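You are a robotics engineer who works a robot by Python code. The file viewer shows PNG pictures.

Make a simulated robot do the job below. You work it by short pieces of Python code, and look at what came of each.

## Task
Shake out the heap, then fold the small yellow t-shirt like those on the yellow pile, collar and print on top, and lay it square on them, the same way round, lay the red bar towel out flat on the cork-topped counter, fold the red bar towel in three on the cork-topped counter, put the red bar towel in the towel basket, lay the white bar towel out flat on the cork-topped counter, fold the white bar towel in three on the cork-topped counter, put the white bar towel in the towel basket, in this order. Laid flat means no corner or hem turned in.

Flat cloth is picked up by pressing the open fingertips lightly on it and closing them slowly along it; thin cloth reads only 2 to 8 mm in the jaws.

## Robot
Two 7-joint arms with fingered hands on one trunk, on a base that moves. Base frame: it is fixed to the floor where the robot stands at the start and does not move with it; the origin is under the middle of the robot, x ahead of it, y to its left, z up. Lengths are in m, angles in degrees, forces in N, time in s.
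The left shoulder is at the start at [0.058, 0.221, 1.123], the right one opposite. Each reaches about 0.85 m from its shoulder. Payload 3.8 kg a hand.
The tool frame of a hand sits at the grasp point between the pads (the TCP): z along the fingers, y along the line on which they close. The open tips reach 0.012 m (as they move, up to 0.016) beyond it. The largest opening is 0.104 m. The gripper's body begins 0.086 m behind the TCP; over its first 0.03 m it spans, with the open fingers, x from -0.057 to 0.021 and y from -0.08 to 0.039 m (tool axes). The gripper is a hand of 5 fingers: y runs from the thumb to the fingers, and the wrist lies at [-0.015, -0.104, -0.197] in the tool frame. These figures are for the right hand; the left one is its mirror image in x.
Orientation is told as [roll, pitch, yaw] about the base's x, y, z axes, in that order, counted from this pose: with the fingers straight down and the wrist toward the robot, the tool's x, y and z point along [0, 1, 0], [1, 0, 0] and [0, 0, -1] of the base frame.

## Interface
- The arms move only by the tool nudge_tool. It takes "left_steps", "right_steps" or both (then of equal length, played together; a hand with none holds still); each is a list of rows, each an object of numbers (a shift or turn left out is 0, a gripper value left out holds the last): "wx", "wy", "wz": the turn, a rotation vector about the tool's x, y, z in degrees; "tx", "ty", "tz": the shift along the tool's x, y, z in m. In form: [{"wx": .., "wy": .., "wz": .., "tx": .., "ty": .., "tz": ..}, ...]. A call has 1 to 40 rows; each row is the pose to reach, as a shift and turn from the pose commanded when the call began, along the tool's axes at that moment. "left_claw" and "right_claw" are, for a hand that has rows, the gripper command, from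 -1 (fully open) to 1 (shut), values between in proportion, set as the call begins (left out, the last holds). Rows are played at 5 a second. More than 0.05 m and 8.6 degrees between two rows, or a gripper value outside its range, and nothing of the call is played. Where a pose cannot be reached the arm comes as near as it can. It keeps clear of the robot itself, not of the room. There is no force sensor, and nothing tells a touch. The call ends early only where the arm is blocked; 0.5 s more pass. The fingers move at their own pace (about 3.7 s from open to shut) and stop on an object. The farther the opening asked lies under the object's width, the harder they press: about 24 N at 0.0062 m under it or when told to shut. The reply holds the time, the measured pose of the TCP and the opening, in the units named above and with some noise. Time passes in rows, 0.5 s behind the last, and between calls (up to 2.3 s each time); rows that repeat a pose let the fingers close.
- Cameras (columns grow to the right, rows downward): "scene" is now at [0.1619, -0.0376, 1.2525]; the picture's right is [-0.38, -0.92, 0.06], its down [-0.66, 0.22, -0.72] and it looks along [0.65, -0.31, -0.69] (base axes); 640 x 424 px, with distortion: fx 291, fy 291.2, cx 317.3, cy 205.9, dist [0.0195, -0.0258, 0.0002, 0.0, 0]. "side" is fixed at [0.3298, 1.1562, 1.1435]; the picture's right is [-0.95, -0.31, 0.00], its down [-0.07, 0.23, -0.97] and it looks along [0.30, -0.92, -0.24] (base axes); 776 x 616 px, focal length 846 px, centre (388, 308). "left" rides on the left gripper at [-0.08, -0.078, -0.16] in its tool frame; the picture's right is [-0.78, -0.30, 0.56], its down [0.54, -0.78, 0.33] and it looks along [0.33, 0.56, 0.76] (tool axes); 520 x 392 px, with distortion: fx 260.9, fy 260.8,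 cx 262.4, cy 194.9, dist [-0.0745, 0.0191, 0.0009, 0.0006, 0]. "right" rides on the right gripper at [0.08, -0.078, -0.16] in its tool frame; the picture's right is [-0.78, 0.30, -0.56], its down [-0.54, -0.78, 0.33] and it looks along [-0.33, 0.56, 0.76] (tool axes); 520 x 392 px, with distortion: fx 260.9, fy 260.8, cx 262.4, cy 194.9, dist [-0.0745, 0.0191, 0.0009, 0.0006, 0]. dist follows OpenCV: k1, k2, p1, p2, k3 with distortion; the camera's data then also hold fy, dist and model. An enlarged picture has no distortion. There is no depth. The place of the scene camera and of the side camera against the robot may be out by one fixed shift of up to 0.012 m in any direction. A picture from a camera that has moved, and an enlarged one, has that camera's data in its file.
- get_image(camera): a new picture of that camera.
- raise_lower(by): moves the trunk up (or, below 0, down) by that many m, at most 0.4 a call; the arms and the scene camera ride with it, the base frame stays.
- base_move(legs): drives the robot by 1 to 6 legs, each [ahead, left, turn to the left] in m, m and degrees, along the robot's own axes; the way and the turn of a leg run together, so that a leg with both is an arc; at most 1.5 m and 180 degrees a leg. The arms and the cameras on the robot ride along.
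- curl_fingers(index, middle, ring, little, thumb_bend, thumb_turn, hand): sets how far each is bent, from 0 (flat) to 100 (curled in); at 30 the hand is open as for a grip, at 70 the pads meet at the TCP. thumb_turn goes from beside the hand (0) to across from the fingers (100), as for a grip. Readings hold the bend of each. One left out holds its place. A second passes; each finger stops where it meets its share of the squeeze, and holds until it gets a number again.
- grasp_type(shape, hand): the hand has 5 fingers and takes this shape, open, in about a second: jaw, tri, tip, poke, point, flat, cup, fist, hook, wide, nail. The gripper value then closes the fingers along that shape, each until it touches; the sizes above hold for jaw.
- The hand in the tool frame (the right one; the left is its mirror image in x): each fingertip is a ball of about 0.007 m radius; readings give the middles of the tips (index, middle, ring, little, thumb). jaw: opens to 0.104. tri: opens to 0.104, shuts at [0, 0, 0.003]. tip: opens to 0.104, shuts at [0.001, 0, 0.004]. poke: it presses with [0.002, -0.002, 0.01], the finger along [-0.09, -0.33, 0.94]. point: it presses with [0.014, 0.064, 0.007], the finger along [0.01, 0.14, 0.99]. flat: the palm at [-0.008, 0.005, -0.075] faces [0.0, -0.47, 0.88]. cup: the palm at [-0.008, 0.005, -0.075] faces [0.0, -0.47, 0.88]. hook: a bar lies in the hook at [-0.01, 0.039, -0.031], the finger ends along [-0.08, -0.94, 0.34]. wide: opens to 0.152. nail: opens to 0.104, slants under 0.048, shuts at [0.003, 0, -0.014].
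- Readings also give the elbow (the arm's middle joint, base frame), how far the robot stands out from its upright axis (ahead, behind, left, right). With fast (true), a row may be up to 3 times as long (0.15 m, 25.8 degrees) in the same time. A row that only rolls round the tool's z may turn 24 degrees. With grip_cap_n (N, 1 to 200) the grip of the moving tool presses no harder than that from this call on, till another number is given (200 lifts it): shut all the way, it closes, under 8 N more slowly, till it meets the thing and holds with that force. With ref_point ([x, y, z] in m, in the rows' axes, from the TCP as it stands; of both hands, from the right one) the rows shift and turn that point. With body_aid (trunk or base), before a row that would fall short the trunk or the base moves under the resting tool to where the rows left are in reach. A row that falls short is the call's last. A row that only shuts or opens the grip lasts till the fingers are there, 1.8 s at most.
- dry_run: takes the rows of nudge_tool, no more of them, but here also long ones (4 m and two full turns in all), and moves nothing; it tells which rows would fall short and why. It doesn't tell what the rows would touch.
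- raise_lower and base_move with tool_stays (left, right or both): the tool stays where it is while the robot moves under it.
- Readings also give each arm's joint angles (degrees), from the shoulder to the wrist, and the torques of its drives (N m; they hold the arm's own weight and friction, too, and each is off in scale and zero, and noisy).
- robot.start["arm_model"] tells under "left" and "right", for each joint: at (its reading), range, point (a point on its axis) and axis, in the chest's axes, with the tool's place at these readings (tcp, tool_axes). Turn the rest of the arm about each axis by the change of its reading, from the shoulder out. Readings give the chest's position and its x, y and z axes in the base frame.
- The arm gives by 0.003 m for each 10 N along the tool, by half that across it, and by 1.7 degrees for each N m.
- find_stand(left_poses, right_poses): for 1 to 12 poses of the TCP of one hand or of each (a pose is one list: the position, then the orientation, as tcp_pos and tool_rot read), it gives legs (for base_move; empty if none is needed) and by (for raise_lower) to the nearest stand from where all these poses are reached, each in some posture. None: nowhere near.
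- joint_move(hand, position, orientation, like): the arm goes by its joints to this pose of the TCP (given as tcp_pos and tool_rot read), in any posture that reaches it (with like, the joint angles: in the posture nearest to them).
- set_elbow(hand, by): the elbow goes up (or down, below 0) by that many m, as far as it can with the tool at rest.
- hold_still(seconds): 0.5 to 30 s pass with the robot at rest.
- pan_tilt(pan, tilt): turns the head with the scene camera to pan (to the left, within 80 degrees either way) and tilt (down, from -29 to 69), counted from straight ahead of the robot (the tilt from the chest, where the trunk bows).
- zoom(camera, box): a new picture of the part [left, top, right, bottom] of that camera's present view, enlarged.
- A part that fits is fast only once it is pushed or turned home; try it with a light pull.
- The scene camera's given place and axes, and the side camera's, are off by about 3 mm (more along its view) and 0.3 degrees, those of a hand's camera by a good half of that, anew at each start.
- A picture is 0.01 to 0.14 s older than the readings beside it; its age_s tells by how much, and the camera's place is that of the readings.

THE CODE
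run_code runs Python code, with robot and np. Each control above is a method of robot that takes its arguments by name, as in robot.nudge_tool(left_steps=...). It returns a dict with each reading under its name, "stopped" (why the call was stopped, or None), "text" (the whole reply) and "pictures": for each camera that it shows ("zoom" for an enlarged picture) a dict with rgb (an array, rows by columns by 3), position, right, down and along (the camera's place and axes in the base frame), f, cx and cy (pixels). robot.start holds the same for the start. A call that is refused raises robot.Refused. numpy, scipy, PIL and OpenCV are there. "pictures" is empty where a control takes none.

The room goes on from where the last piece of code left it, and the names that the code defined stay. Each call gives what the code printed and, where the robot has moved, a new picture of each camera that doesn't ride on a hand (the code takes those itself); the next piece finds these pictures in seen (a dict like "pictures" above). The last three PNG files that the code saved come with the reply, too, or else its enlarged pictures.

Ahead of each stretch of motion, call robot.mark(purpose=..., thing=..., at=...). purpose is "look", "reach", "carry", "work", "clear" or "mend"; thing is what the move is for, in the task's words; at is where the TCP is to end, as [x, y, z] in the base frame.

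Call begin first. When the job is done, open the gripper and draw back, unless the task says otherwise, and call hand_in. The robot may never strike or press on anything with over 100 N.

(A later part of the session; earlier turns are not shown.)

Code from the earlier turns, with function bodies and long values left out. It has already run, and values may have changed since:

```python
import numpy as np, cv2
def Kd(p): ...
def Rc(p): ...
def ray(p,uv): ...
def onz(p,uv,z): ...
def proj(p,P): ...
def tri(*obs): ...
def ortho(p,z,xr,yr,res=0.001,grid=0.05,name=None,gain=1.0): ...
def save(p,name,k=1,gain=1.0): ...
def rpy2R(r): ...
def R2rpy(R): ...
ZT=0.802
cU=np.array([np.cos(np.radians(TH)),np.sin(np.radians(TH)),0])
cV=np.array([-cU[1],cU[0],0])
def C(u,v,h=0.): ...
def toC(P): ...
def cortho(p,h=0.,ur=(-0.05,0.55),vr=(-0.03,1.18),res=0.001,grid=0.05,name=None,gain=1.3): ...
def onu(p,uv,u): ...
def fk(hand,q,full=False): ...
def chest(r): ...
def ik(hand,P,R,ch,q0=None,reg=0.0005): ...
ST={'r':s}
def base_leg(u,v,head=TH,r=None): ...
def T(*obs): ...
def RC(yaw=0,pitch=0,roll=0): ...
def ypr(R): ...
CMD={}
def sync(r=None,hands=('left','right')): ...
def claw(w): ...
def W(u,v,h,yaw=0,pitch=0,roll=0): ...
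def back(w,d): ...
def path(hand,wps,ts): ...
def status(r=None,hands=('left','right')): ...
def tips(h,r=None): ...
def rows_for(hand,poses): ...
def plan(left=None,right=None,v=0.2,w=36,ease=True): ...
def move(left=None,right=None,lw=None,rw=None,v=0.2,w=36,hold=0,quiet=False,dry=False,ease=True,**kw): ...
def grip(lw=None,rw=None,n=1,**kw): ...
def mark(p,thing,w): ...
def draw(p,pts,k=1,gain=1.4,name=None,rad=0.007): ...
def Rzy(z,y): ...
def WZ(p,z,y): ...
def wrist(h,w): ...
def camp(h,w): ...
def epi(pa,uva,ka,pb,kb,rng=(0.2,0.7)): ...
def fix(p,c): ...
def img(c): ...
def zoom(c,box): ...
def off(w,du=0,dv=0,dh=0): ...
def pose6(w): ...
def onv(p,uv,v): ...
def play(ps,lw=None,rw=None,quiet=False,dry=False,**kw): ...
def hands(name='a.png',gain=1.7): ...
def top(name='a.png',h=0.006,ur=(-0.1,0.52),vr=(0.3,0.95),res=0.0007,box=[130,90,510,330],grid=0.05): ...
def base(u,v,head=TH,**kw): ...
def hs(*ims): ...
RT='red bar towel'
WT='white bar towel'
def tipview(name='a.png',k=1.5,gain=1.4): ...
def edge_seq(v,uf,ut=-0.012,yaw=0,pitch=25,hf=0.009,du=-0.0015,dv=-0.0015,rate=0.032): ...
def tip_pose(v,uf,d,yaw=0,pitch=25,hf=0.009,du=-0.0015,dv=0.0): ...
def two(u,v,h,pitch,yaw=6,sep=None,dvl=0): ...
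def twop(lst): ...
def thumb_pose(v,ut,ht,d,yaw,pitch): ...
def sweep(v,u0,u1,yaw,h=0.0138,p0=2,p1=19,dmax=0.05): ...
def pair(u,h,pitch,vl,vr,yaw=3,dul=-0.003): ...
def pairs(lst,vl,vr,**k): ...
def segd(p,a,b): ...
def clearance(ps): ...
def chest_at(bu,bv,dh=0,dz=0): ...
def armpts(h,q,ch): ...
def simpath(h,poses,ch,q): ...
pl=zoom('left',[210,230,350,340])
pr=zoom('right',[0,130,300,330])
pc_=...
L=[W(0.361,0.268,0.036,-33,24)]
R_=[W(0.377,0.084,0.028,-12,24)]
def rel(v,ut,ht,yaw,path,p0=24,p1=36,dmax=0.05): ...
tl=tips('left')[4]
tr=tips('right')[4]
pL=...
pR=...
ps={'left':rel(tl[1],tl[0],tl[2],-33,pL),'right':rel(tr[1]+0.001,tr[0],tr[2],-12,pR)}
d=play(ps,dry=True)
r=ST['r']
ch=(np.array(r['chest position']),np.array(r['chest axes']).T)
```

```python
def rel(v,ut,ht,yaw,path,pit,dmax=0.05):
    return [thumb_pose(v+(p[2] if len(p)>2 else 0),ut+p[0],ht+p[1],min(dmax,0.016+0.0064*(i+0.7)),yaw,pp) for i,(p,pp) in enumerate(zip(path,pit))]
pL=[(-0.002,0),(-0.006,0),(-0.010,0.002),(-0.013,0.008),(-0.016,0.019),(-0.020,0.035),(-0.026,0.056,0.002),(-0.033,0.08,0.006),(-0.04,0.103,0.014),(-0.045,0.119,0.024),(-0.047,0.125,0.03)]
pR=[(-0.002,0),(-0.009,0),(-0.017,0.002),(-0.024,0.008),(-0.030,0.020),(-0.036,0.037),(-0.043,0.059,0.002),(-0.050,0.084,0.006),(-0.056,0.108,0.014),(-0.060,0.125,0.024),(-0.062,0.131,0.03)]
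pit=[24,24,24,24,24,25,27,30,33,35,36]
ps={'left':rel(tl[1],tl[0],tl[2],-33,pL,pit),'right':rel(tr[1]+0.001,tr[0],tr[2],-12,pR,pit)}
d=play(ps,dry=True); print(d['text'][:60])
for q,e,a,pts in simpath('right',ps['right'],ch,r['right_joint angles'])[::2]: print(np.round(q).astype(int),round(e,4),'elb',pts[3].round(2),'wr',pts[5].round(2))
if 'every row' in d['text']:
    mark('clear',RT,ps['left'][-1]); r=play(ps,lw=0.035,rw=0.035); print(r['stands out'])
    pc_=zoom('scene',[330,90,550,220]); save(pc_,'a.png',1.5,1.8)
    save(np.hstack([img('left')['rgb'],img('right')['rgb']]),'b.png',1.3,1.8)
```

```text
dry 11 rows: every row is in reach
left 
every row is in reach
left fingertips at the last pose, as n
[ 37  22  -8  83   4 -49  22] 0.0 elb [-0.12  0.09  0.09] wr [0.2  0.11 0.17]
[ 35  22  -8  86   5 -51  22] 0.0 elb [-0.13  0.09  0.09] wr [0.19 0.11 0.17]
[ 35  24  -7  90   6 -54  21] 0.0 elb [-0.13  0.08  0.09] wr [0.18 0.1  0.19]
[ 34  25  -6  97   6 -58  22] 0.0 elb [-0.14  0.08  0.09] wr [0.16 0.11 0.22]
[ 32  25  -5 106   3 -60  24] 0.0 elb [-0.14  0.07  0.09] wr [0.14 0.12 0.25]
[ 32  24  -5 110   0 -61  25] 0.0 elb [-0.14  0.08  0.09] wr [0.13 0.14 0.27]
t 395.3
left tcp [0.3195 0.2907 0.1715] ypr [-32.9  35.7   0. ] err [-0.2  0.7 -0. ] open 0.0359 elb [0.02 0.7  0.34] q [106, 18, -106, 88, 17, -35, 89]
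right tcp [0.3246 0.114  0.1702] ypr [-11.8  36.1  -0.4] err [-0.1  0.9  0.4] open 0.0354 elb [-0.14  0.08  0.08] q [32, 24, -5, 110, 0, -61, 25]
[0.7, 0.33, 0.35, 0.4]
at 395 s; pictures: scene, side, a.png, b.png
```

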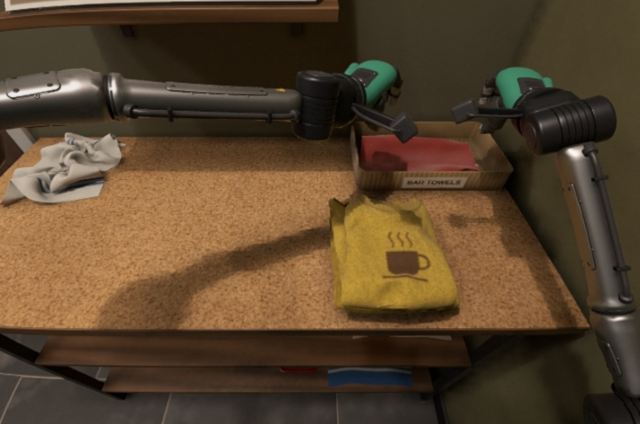

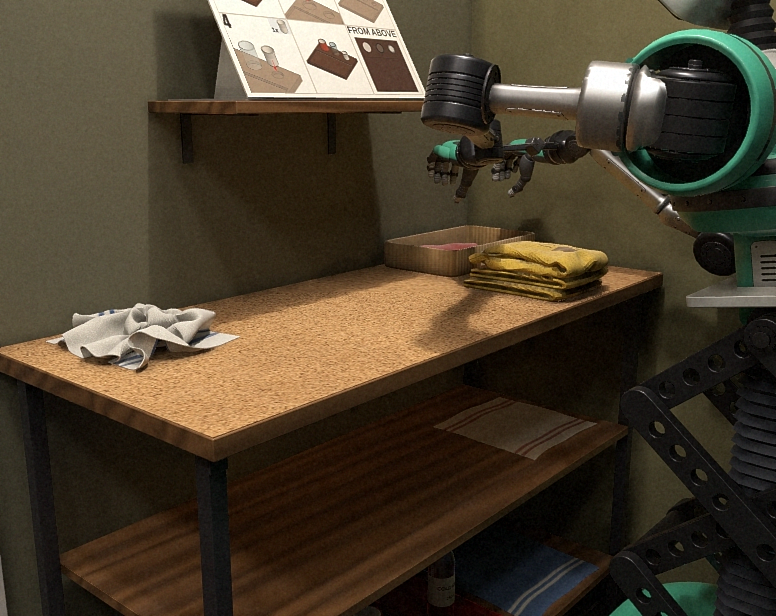

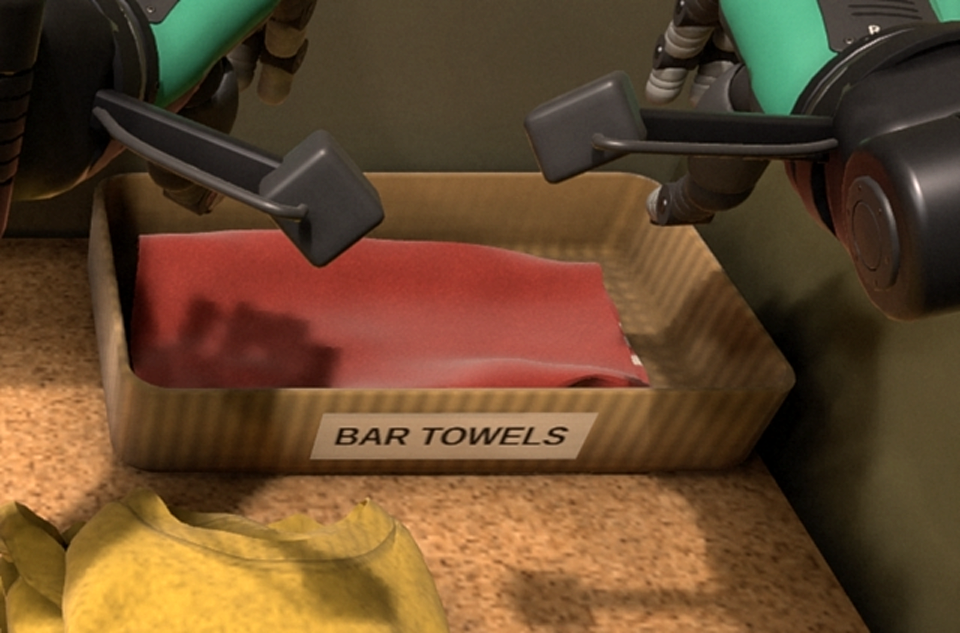

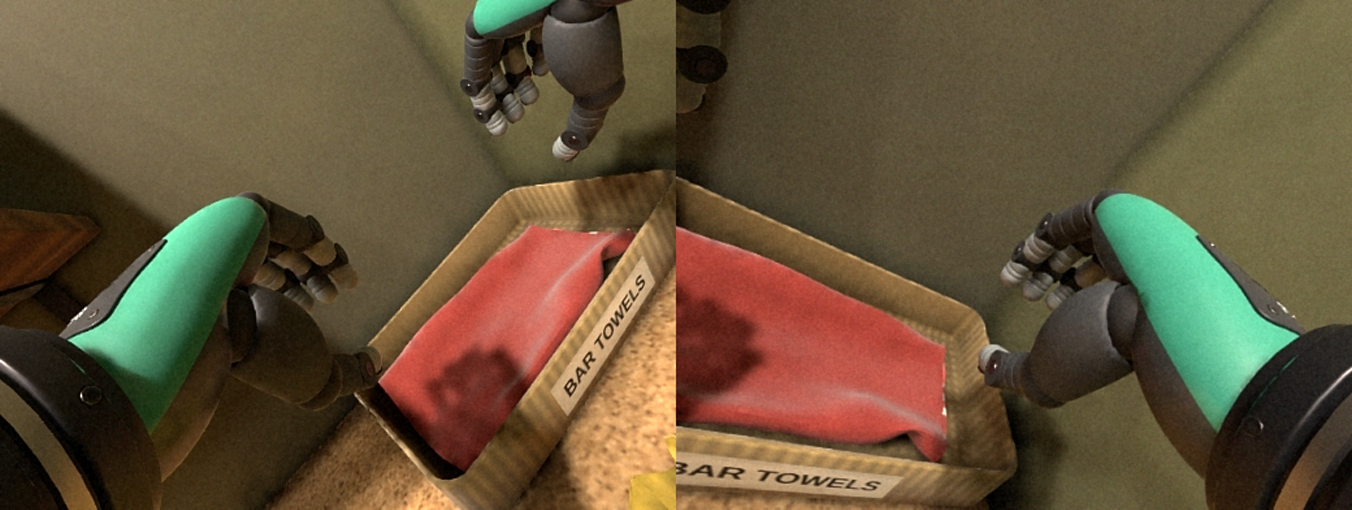

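```python
pw1=zoom('scene',[0,115,140,215]); save(pw1,'a.png',1.7,1.4)
pws=zoom('side',[35,275,255,395]); save(pws,'b.png',1.6,1.3)
print(pw1['rgb'].shape,pws['rgb'].shape)
```

```text
(422, 640, 3) (616, 776, 3)
at 395 s; pictures: a.png, b.png
```

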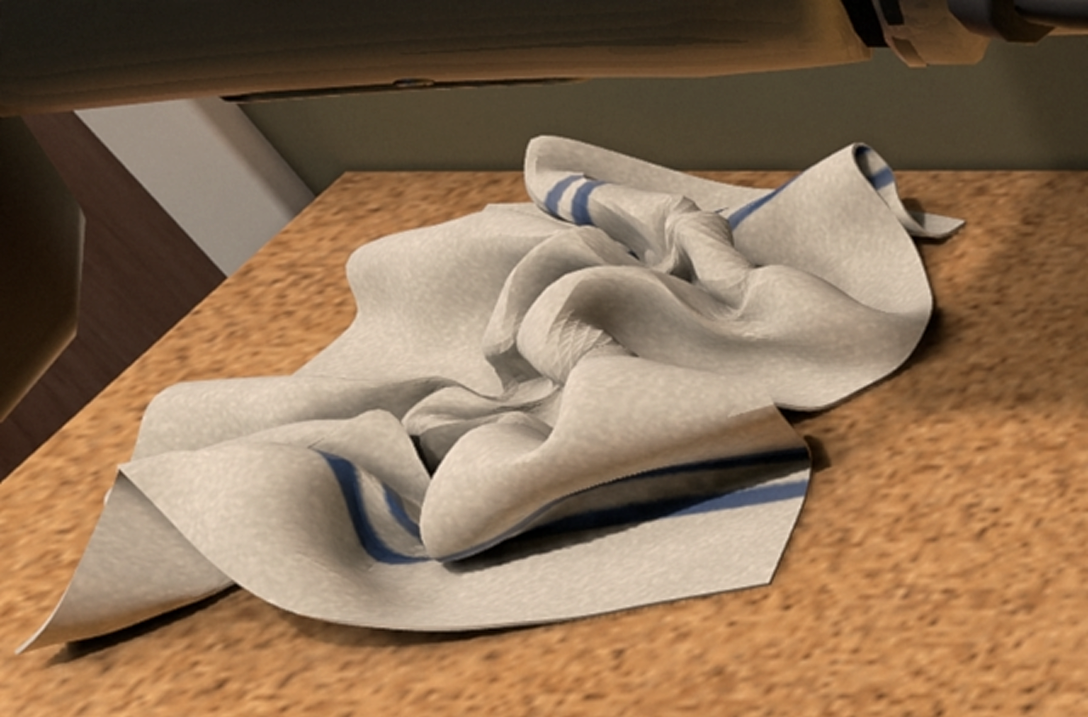

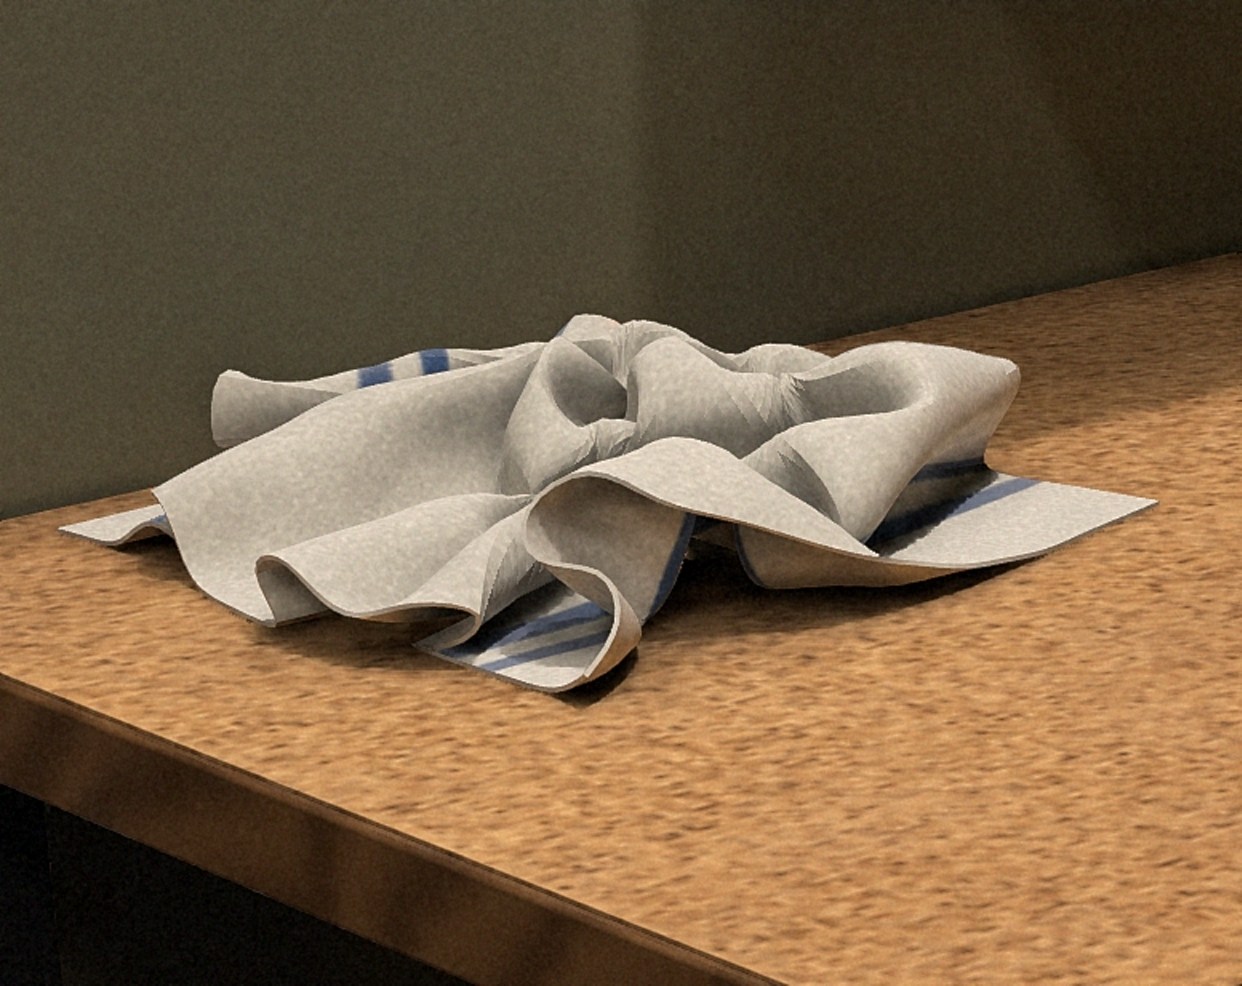

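```python
for nm,a,b in (('near-right corner',(1158,502),(770,583)),('near-left tip',(587,676),(17,652)),('arch top',(600,472),(125,467)),('hem mid',(880,558),(300,615)),('right stripe1',(1030,481),(806,487))):
    print(nm,T((pws,a,1.6),(pw1,b,1.7)))
for nm,a in (('left edge low',(548,690)),('stripe a',(487,669)),('stripe b',(450,657)),('left fold',(415,645)),('under hem',(630,655)),('far-left corner',(58,529))):
    print(nm,toC(onz(pws,np.array(a)/1.6,ZT+0.003)))
print(toC(pws['position']),toC(pw1['position']))
```

```text
near-right corner (array([0.2793, 0.8815, 0.004 ]), [0.002, 0.002])
near-left tip (array([0.2442, 1.0769, 0.0112]), [0.0026, 0.0026])
arch top (array([0.2833, 1.0454, 0.0466]), [0.0033, 0.0033])
hem mid (array([0.2494, 0.992 , 0.02  ]), [0.0033, 0.0033])
right stripe1 (array([0.3213, 0.8908, 0.0044]), [0.0022, 0.0022])
left edge low [0.2572 1.0778 0.003 ]
stripe a [0.2819 1.0781 0.003 ]
stripe b [0.2968 1.0786 0.003 ]
left fold [0.3115 1.0788 0.003 ]
under hem [0.2661 1.05   0.003 ]
far-left corner [0.4707 1.0843 0.003 ]
[-0.6805  1.6538  0.3415] [-0.1579  0.4169  0.4497]
at 395 s; pictures: none, as the robot has not moved
```

```python
mark('reach',WT,W(0.19,0.835,0.17))
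r=base(-0.455,0.96); print(r['stands out'])
pw2=zoom('scene',[270,80,410,175]); save(pw2,'a.png',1.7,1.4)
```

```text
leg [-0.1263, 0.5434, 0.2] stopped None base [-0.4554  0.952 ] -23.1
left tcp [0.1935 0.8328 0.1727] ypr [-32.6  36.2  -0.1] err [0. 0. 0.] open 0.0359 elb [-0.11  1.24  0.34] q [105, 18, -105, 88, 16, -35, 89]
right tcp [0.1995 0.6555 0.1704] ypr [-11.7  36.    0.1] err [0. 0. 0.] open 0.0354 elb [-0.27  0.62  0.08] q [32, 23, -5, 110, 0, -61, 25]
[0.7, 0.35, 0.36, 0.4]
at 399 s; pictures: scene, side, a.png
```

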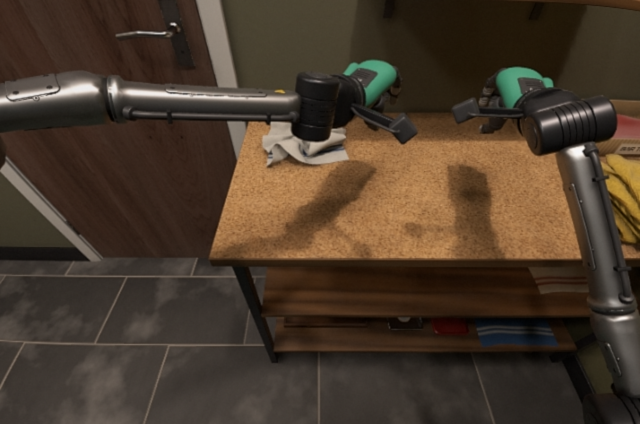

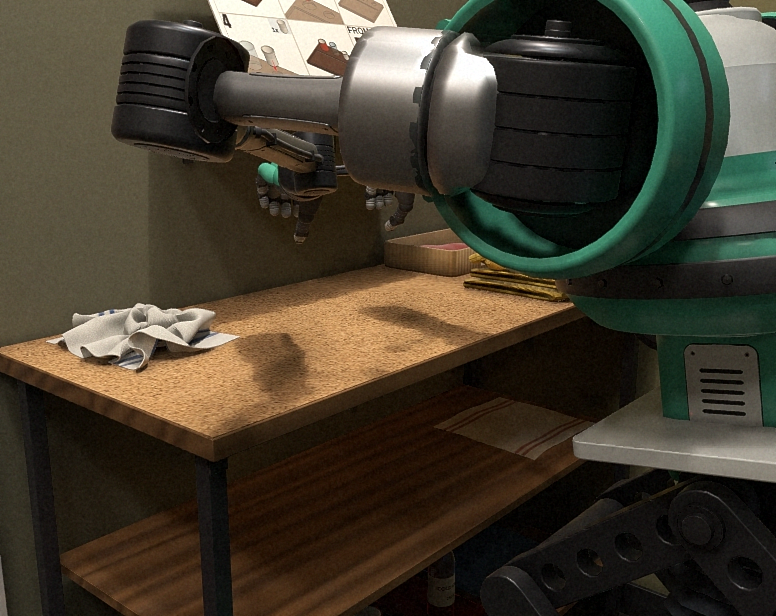

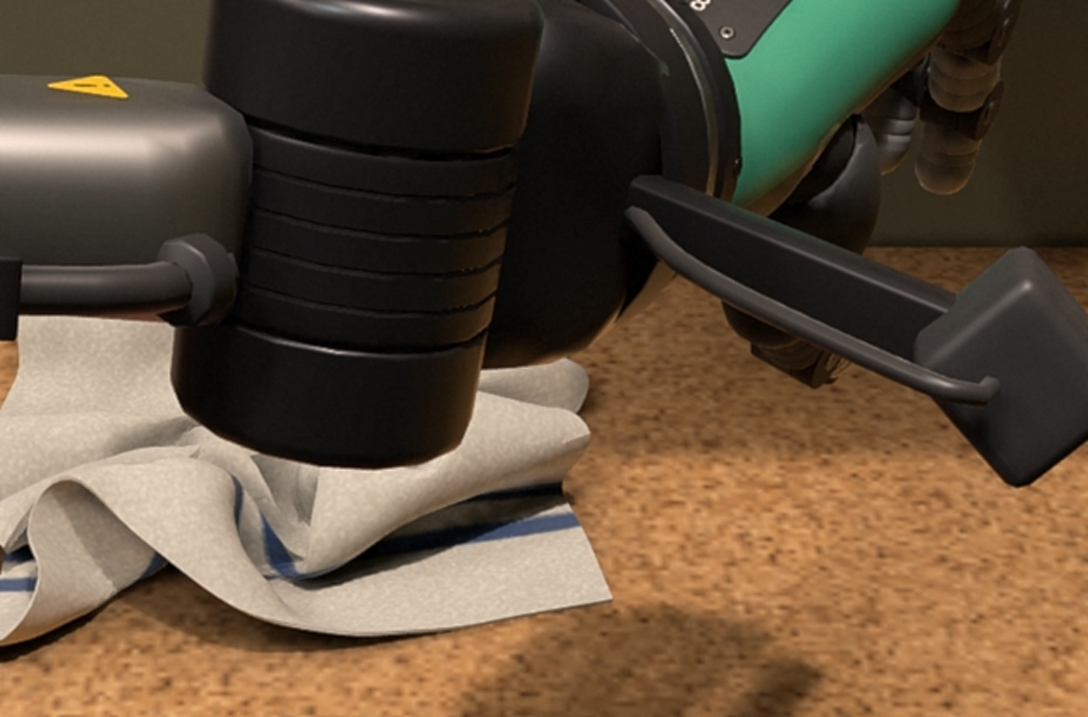

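```python
pw2=zoom('scene',[255,120,355,180]); save(pw2,'a.png',1.7,1.4)
pws2=zoom('side',[90,305,200,385]); save(pws2,'b.png',1.4,1.3)
cortho(pw2,0.004,ur=(0.2,0.40),vr=(0.85,1.13),res=0.0003,grid=0.02,name='c.png',gain=1.3)
```

```text
at 399 s; pictures: a.png, b.png, c.png
```

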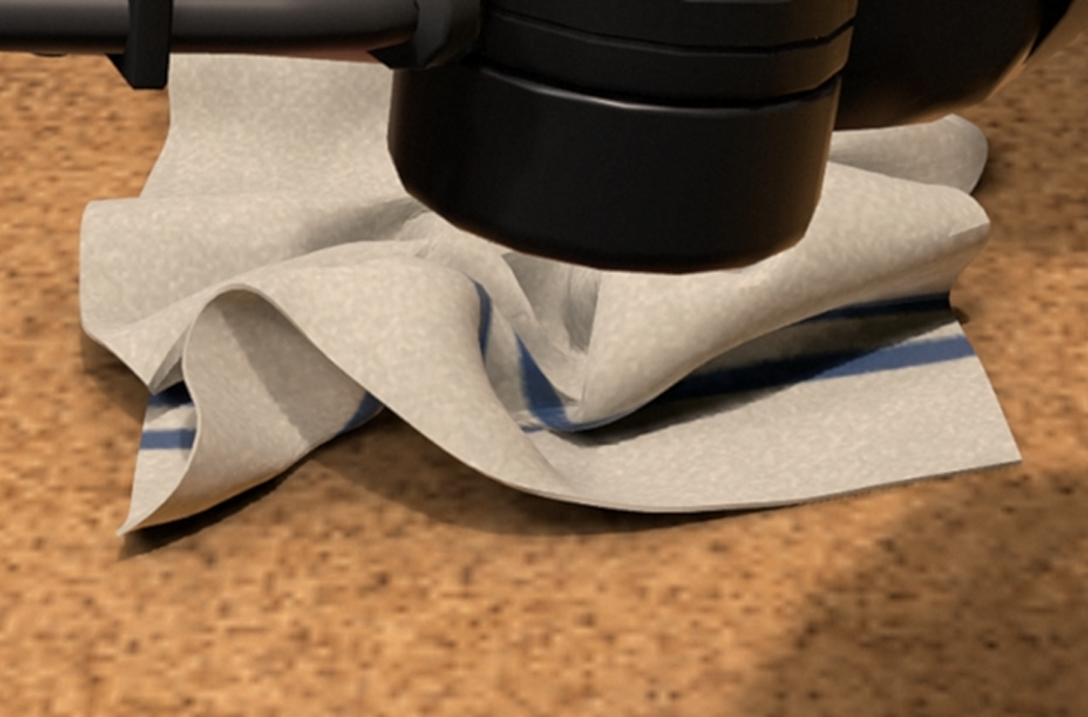

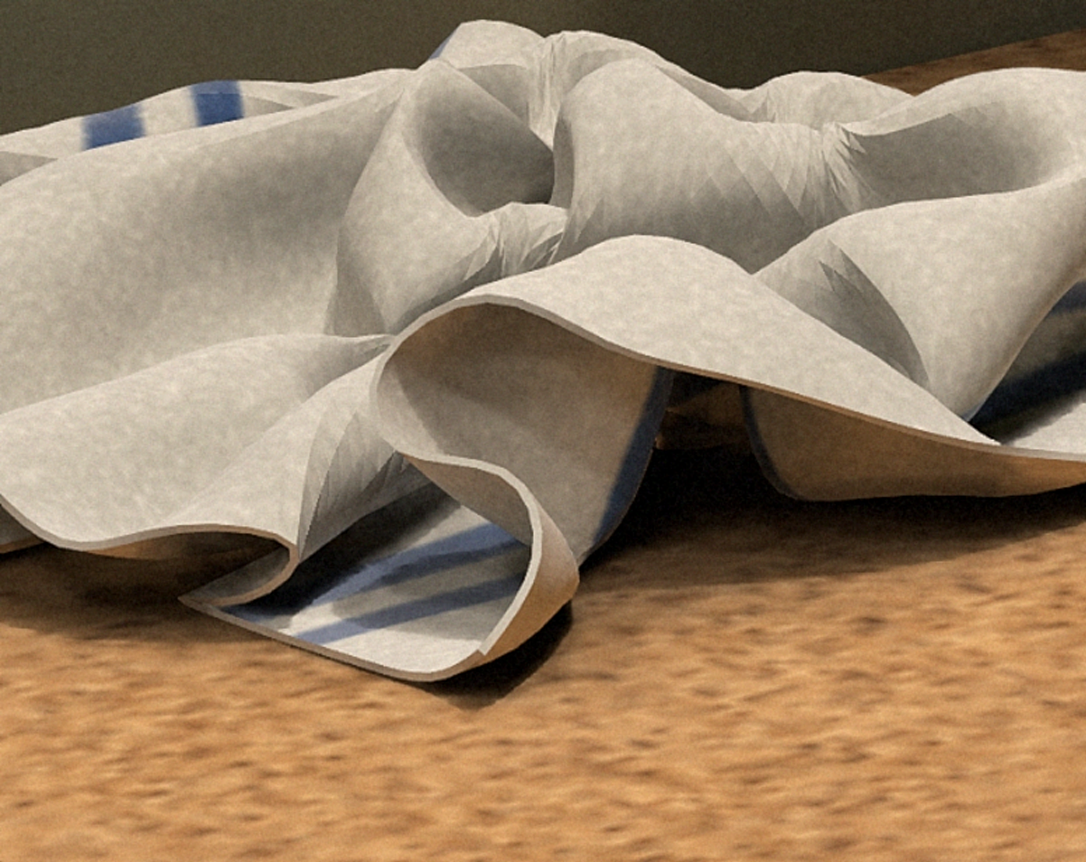

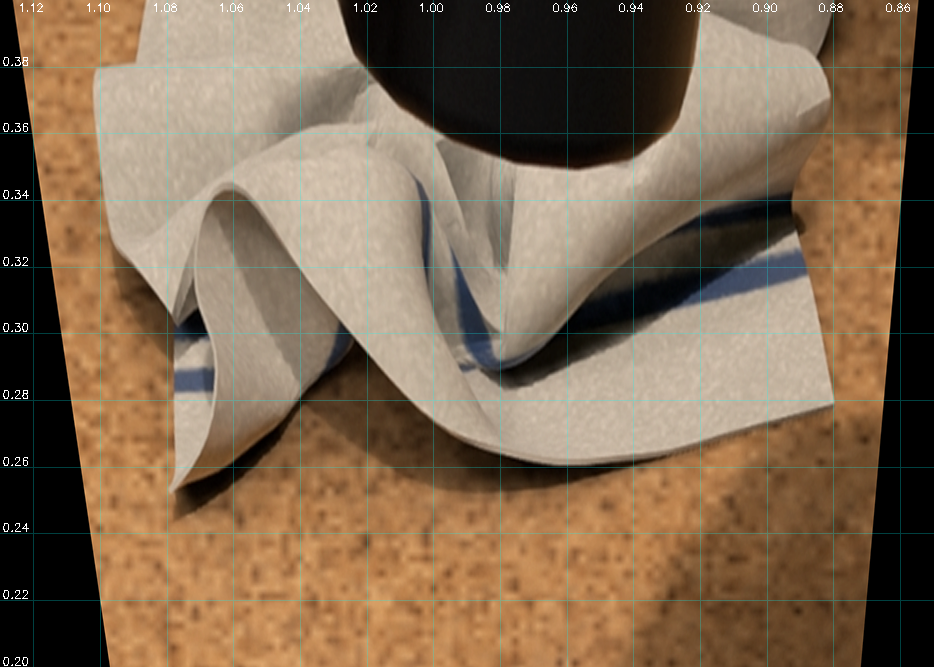

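```python
gR=tip_pose(0.906,0.299,0.046,9,0,0.009,du=0)
print(toC(gR[0]))
L=[W(0.20,0.97,0.14,-26,22),W(0.235,1.085,0.085,-20,4)]
R_=[W(0.23,0.79,0.125,-2,18),off(gR,0,0,0.035) if False else (gR[0]+[0,0,0.035]-0.012*cU,gR[1])]
ps=plan(L,R_,v=0.22); print(clearance(ps).min(0)); d=play(ps,dry=True); print(d['text'][:300])
print(play({'right':[gR]},dry=True)['text'][:200])
```

```text
[0.2763 0.906  0.0125]
[0.178 0.09  0.09  0.268]
dry 8 rows: every row is in reach
left 
every row is in reach
left fingertips at the last pose, as now bent (base frame): [[0.964, 0.253, 0.885], [0.976, 0.265, 0.885], [0.988, 0.277, 0.889], [0.998, 0.287, 0.902], [0.932, 0.292, 0.882]]
right fingertips at the last pose, as now bent (base frame): [[0.933, 0.098, 0.845], [0.929, 0.082, 0.
dry 1 rows: right hand would fall short: row 1 (row 1: the arm would meet the other arm; short by 0.092 m and 13.0 degrees; the last pose is in reach with the trunk moved by -0.1 m; with body_aid the robot looks for a place from which the rows are in reach)
right 
right hand would fall short: row 1 (row 1: the arm would meet the other arm; short by 0.092 m and 13.0 degrees; the last pose is in reach with the trunk moved by -0.1 m; with body_aid the robot looks
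at 399 s; pictures: scene, side
```

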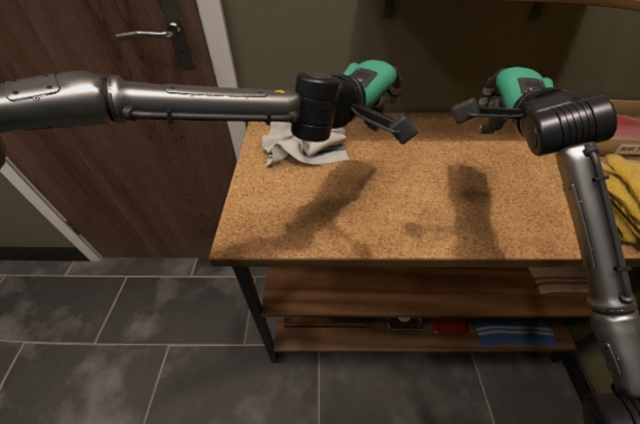

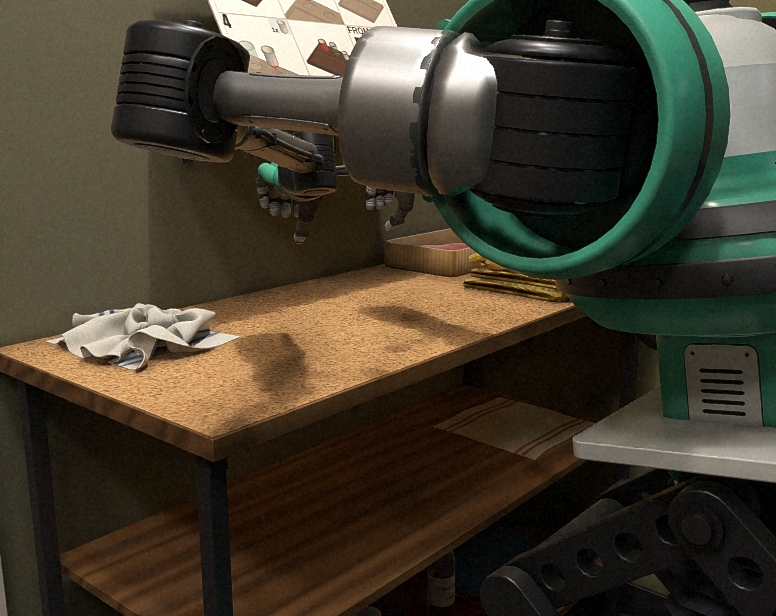

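```python
gR2=tip_pose(0.835,0.245,0.046,4,0,0.009,du=0)
ps2=plan(L+[L[-1],L[-1]],R_+[gR,gR2],v=0.22); d2=play(ps2,dry=True); print(d2['text'][:200], clearance(ps2).min(0))
r=ST['r']; ch=(np.array(r['chest position']),np.array(r['chest axes']).T)
for q,e,a,pts in simpath('right',ps2['right'],ch,r['right_joint angles'])[::2]: print(np.round(q).astype(int),round(e,4),'elb',pts[3].round(2),'wr',pts[5].round(2))
if 'every row' in d2['text'][:60]:
    mark('reach',WT,gR); play(ps,lw=0.0305,rw=0.0305)
    tipview('a.png'); save(zoom('scene',[230,100,390,200]),'b.png',1.5,1.3)
```

```text
dry 11 rows: every row is in reach
left 
every row is in reach
left fingertips at the last pose, as now bent (base frame): [[0.964, 0.253, 0.885], [0.976, 0.265, 0.885], [0.988, 0.277, 0.889], [0.998, 0.287, 0.902], [0.932, 0.292, 0.882]]
ri [0.178 0.087 0.087 0.269]
[ 35  22  -8 109   1 -64  24] 0.0 elb [-0.25  0.63  0.09] wr [0.01 0.7  0.27]
[ 43  15 -15 100   3 -72  22] 0.0 elb [-0.21  0.66  0.1 ] wr [0.05 0.75 0.28]
[ 53   7 -20  84   6 -76  18] 0.0 elb [-0.18  0.71  0.13] wr [0.1  0.81 0.28]
[ 64  -2 -23  57  10 -73  13] 0.0 elb [-0.14  0.76  0.18] wr [0.16 0.87 0.26]
[ 65  -4 -23  46  10 -64  12] 0.0 elb [-0.14  0.76  0.18] wr [0.17 0.87 0.21]
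[ 51   6 -21  73   9 -75  15] 0.0 elb [-0.18  0.72  0.12] wr [0.12 0.81 0.21]
t 401.5
left tcp [0.2351 1.0837 0.0848] ypr [-20.3   4.2   0.1] err [-0.4 -1.2 -0.2] open 0.0324 elb [-0.14  1.31  0.37] q [113, 32, -120, 75, 87, -33, 30]
right tcp [0.264  0.9053 0.0473] ypr [ 8.8 -0.  -0.2] err [-0.5 -0.5 -0.2] open 0.0301 elb [-0.13  0.74  0.2 ] q [69, 3, -38, 53, 22, -68, 20]
at 401 s; pictures: scene, side, a.png, b.png
```

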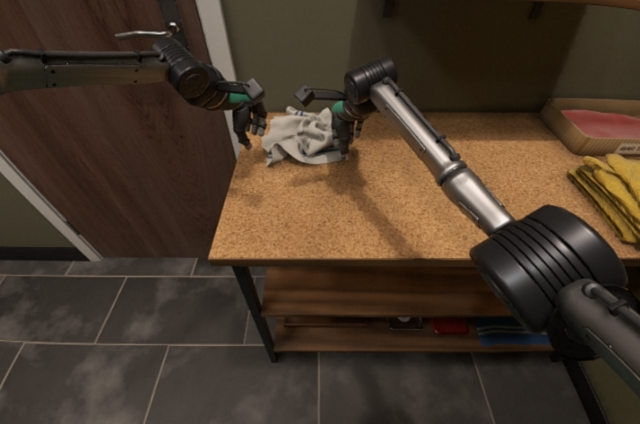

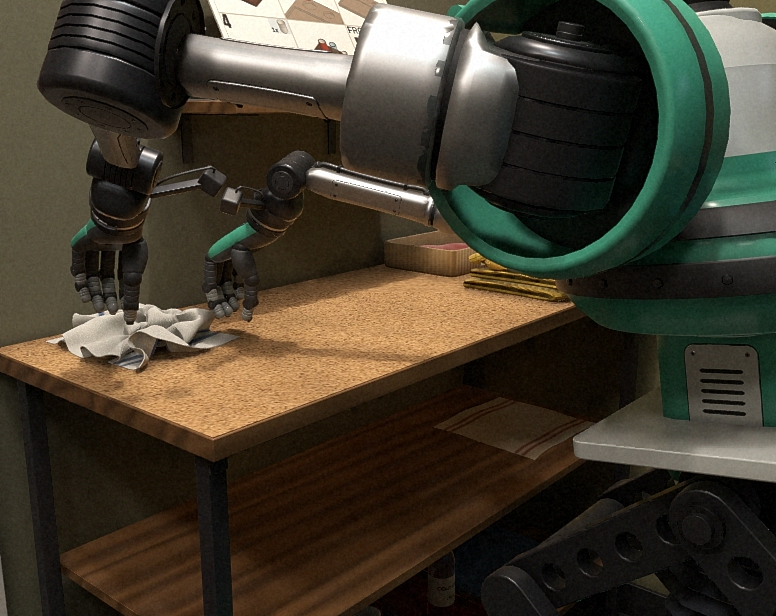

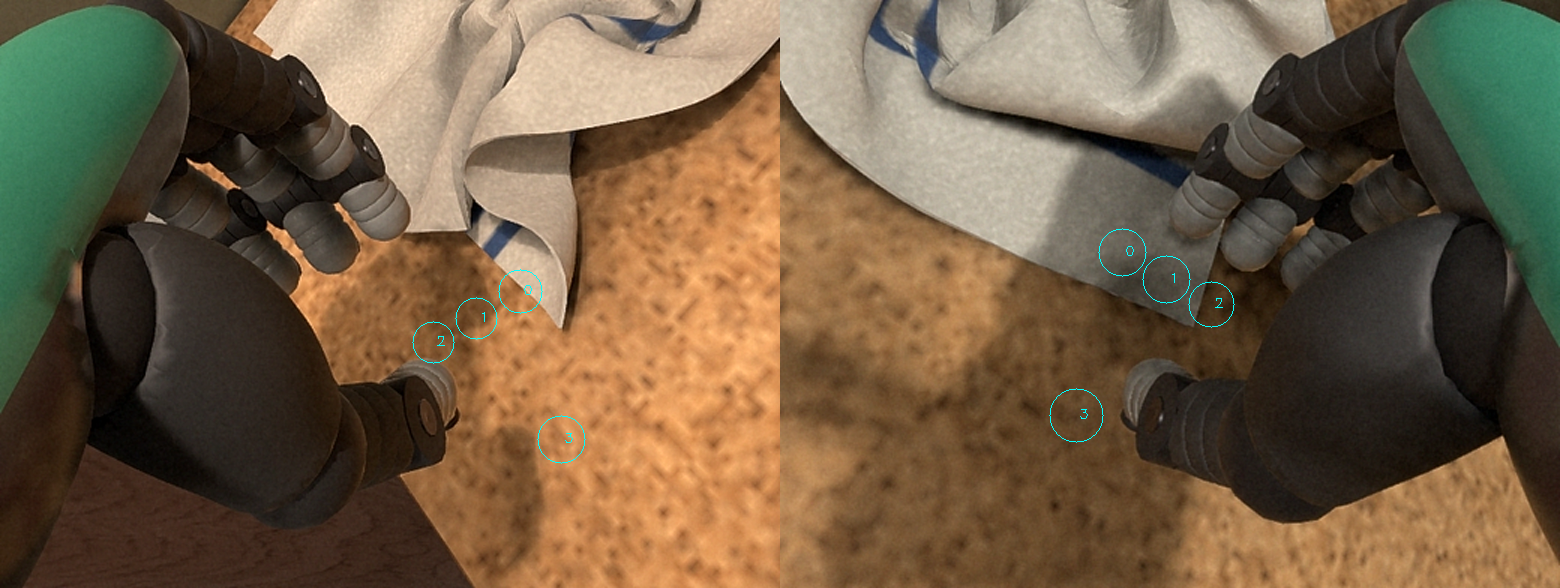

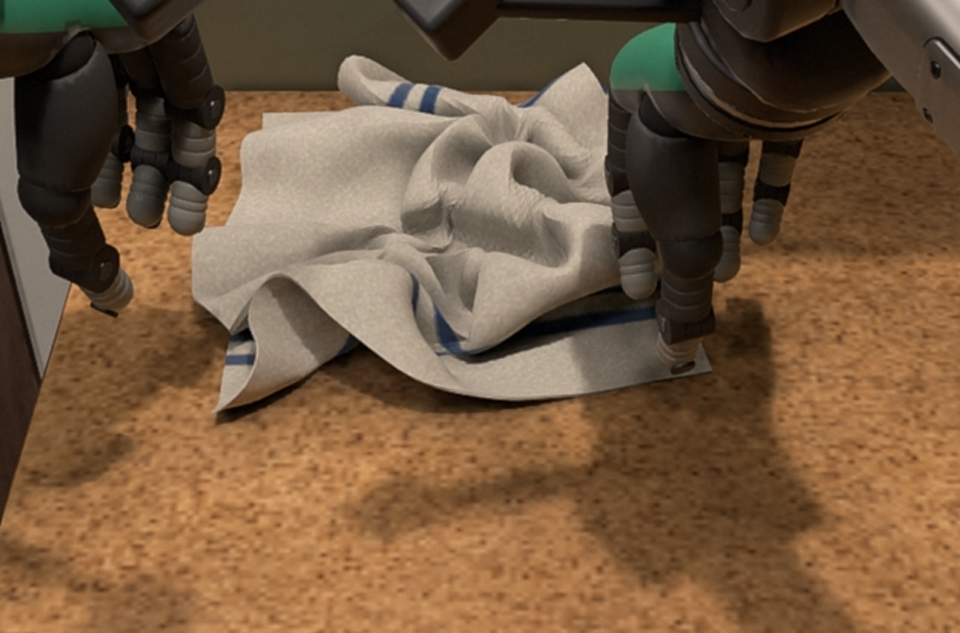

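```python
pr=zoom('right',[150,150,350,330]); cR=toC(onz(pr,((1195-780)/1.5,326/1.5),ZT+0.003)); h2=toC(onz(pr,((950-780)/1.5,223/1.5),ZT+0.003)); s2=toC(onz(pr,((1217-780)/1.5,240/1.5),ZT+0.003))
pl=zoom('left',[170,150,370,330]); cL=toC(onz(pl,(562/1.5,328/1.5),ZT+0.010))
print(cR,h2,s2,cL); print(tips('right').round(4))
gR=tip_pose(0.909,0.302,0.046,9,0,0.009,du=0)
gR1=tip_pose(0.885,0.283,0.046,8,0,0.009,du=0)
gR2=tip_pose(0.838,0.247,0.046,5,0,0.009,du=0)
mark('reach',WT,gR); move(right=[(gR[0]+[0,0,0.012]-0.004*cU,gR[1]),gR],v=0.06)
mark('work',WT,gR2); move(right=[gR1,gR2],v=0.06)
tipview('a.png'); pw3=zoom('scene',[240,105,400,205]); save(pw3,'b.png',1.5,1.3); pws3=zoom('side',[60,290,300,400]); save(pws3,'c.png',1.4,1.3)
```

```text
[0.2819 0.8831 0.003 ] [0.2605 0.9565 0.003 ] [0.3095 0.8898 0.003 ] [0.2325 1.0681 0.01  ]
[[0.2853 0.914  0.0427]
 [0.2876 0.8983 0.0436]
 [0.2909 0.8818 0.0475]
 [0.295  0.8672 0.06  ]
 [0.2409 0.9013 0.0447]]
t 402.8
right tcp [0.28   0.9086 0.0147] ypr [ 8.8  0.3 -0.2] err [ 0.5 -0.6  2.2] open 0.0301 elb [-0.13  0.76  0.21] q [72, -1, -38, 40, 22, -60, 18]
t 405.0
right tcp [0.2251 0.838  0.0141] ypr [5.3 0.2 0.1] err [ 0.9 -0.4  1.6] open 0.0311 elb [-0.17  0.68  0.14] q [56, 15, -35, 72, 21, -72, 23]
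at 405 s; pictures: scene, side, a.png, b.png, c.png
```

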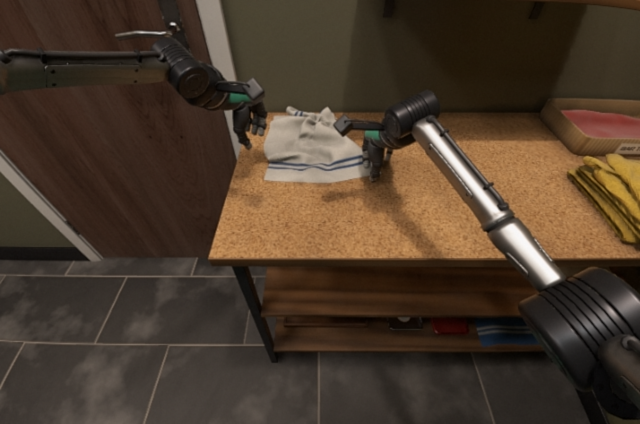

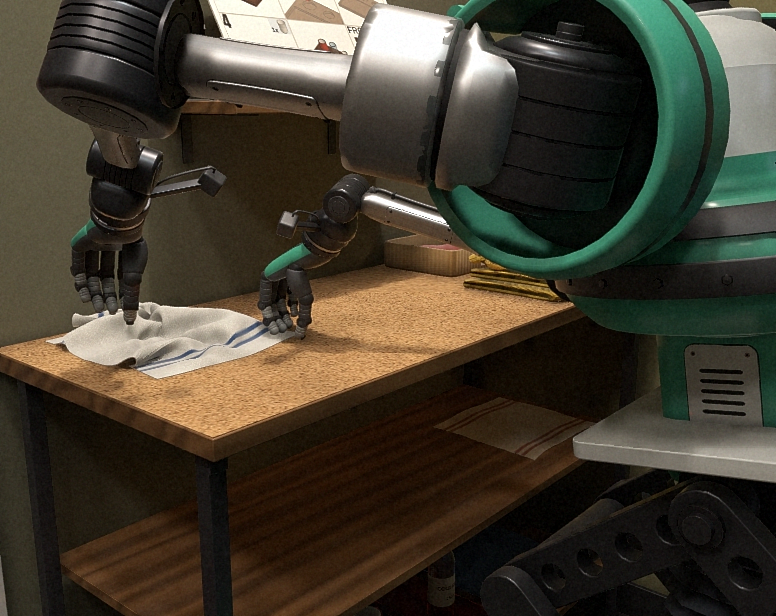

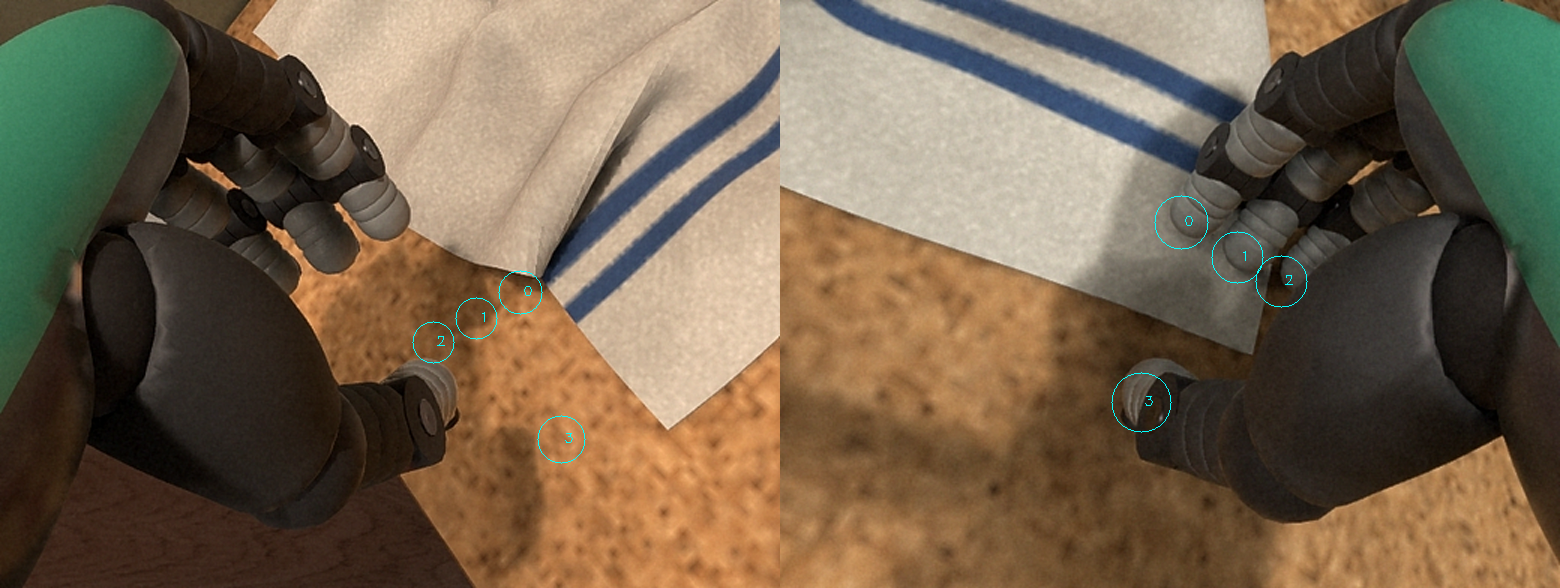

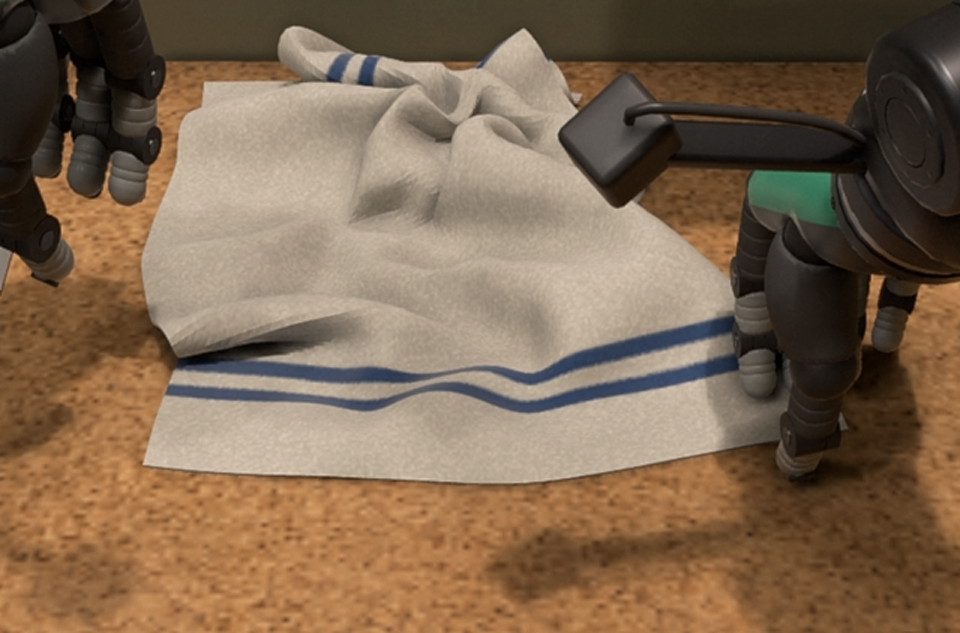

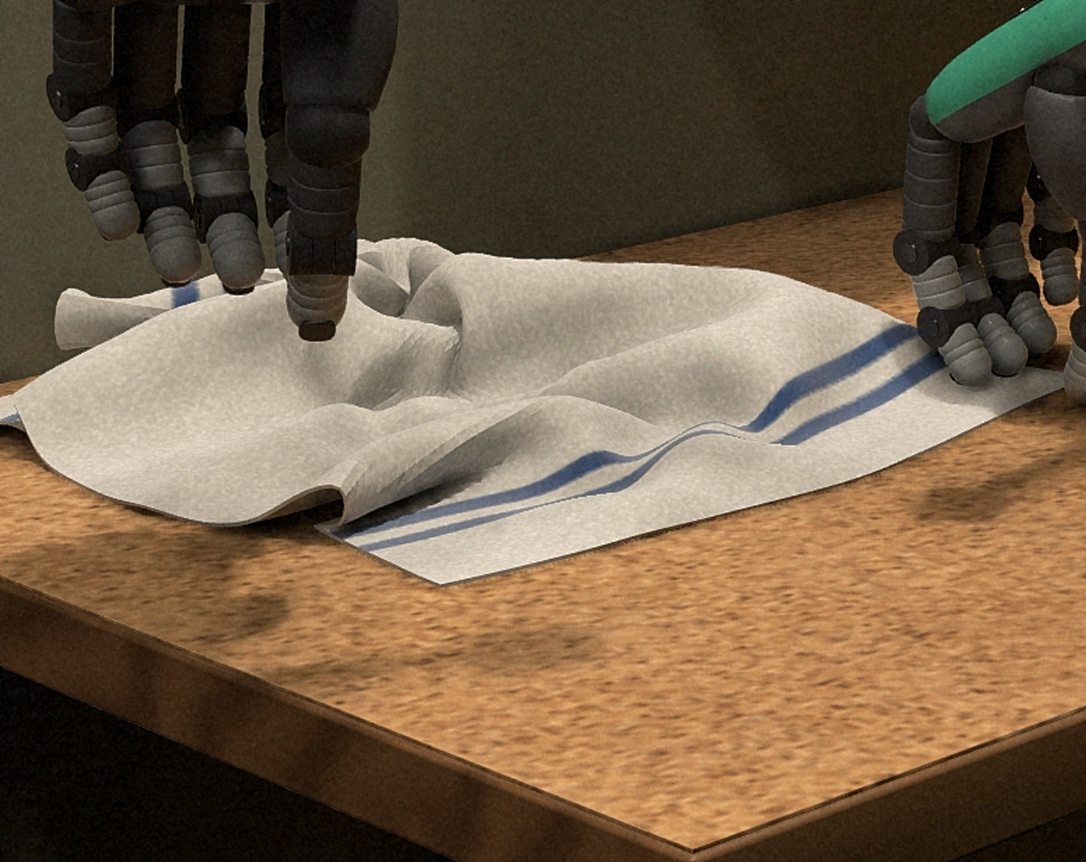

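```python
pl=zoom('left',[170,150,370,330]); pr=zoom('right',[150,150,350,330])
cL,sL,hL=[toC(onz(pl,np.array(a)/1.5,ZT+0.003)) for a in ((668,429),(548,285),(779,337))]
cR,sR,hR=[toC(onz(pr,np.array(a)/1.5,ZT+0.003)) for a in ((1252-780,353),(1266-780,275),(1,186))]
print(cL,sL,hL); print(cR,sR,hR); print(tips('right').round(4))
print('scene',[toC(onz(pw3,np.array(a)/1.5,ZT+0.003)) for a in ((144,465),(848,429),(510,484))])
```

```text
[0.1946 1.0681 0.003 ] [0.2487 1.0626 0.003 ] [0.1901 1.0308 0.003 ]
[0.228  0.8132 0.003 ] [0.249  0.8177 0.003 ] [0.1976 0.9234 0.003 ]
[[0.2461 0.8462 0.0097]
 [0.248  0.8279 0.0104]
 [0.2504 0.8128 0.0142]
 [0.2537 0.7979 0.0267]
 [0.2017 0.8354 0.0114]]
scene [array([0.2052, 1.077 , 0.003 ]), array([0.2261, 0.8081, 0.003 ]), array([0.1949, 0.939 , 0.003 ])]
at 405 s; pictures: 752_zoom.png, 753_zoom.png
```

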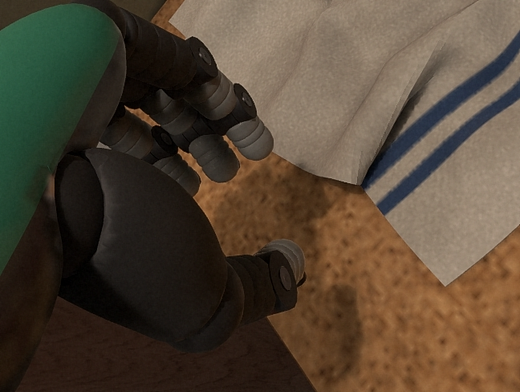

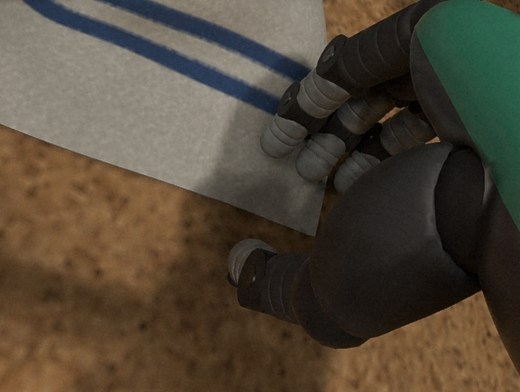

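```python
gL=tip_pose(1.043,0.2215,0.047,-6,0,0.0095,du=0)
pre=[(gL[0]+[0,0,0.03]+0.006*cV,RC(-9,1,0)),gL]
def dragp(h,uf,v,yaw,pitch,hf,du=0): return tip_pose(v,uf,0.0465,yaw,pitch,hf,du=du)
Ld=[dragp('l',0.13,1.044,-4,0,0.0092),dragp('l',0.045,1.045,-3,0,0.009),dragp('l',0.030,1.045,-3,5,0.009),dragp('l',0.027,1.045,-3,25,0.009,0.0008)]
Rd=[dragp('r',0.143,0.836,4,0,0.0092),dragp('r',0.049,0.835,3,0,0.009),dragp('r',0.033,0.835,3,5,0.009),dragp('r',0.030,0.835,3,25,0.009,0.0008)]
ps=plan(pre+Ld,[CMD['right']]*2+Rd,v=0.1); print(clearance(ps).min(0)); d=play(ps,dry=True); print(d['text'][:200])
if 'every row' in d['text'][:60]:
    mark('reach',WT,gL); move(left=pre,v=[0.12,0.06])
    tipview('a.png'); print(tips('left').round(4))
```

```text
[0.206 0.059 0.059 0.251]
dry 20 rows: every row is in reach
left 
every row is in reach
left fingertips at the last pose, as now bent (base frame): [[0.741, 0.312, 0.81], [0.748, 0.327, 0.81], [0.754, 0.343, 0.814], [0.758, 0.357, 0.826], [0.706, 0.336, 0.792]]
righ
t 406.7
left tcp [0.1979 1.0418 0.0129] ypr [-6.   0.2  0.1] err [-0.7 -1.  -0.1] open 0.0324 elb [-0.12  1.27  0.35] q [108, 25, -122, 79, 66, -42, 67]
[[0.2199 1.0335 0.0093]
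 [0.2214 1.0505 0.0091]
 [0.2236 1.0679 0.0134]
 [0.2269 1.081  0.0253]
 [0.1751 1.0444 0.0104]]
at 407 s; pictures: scene, side, a.png
```

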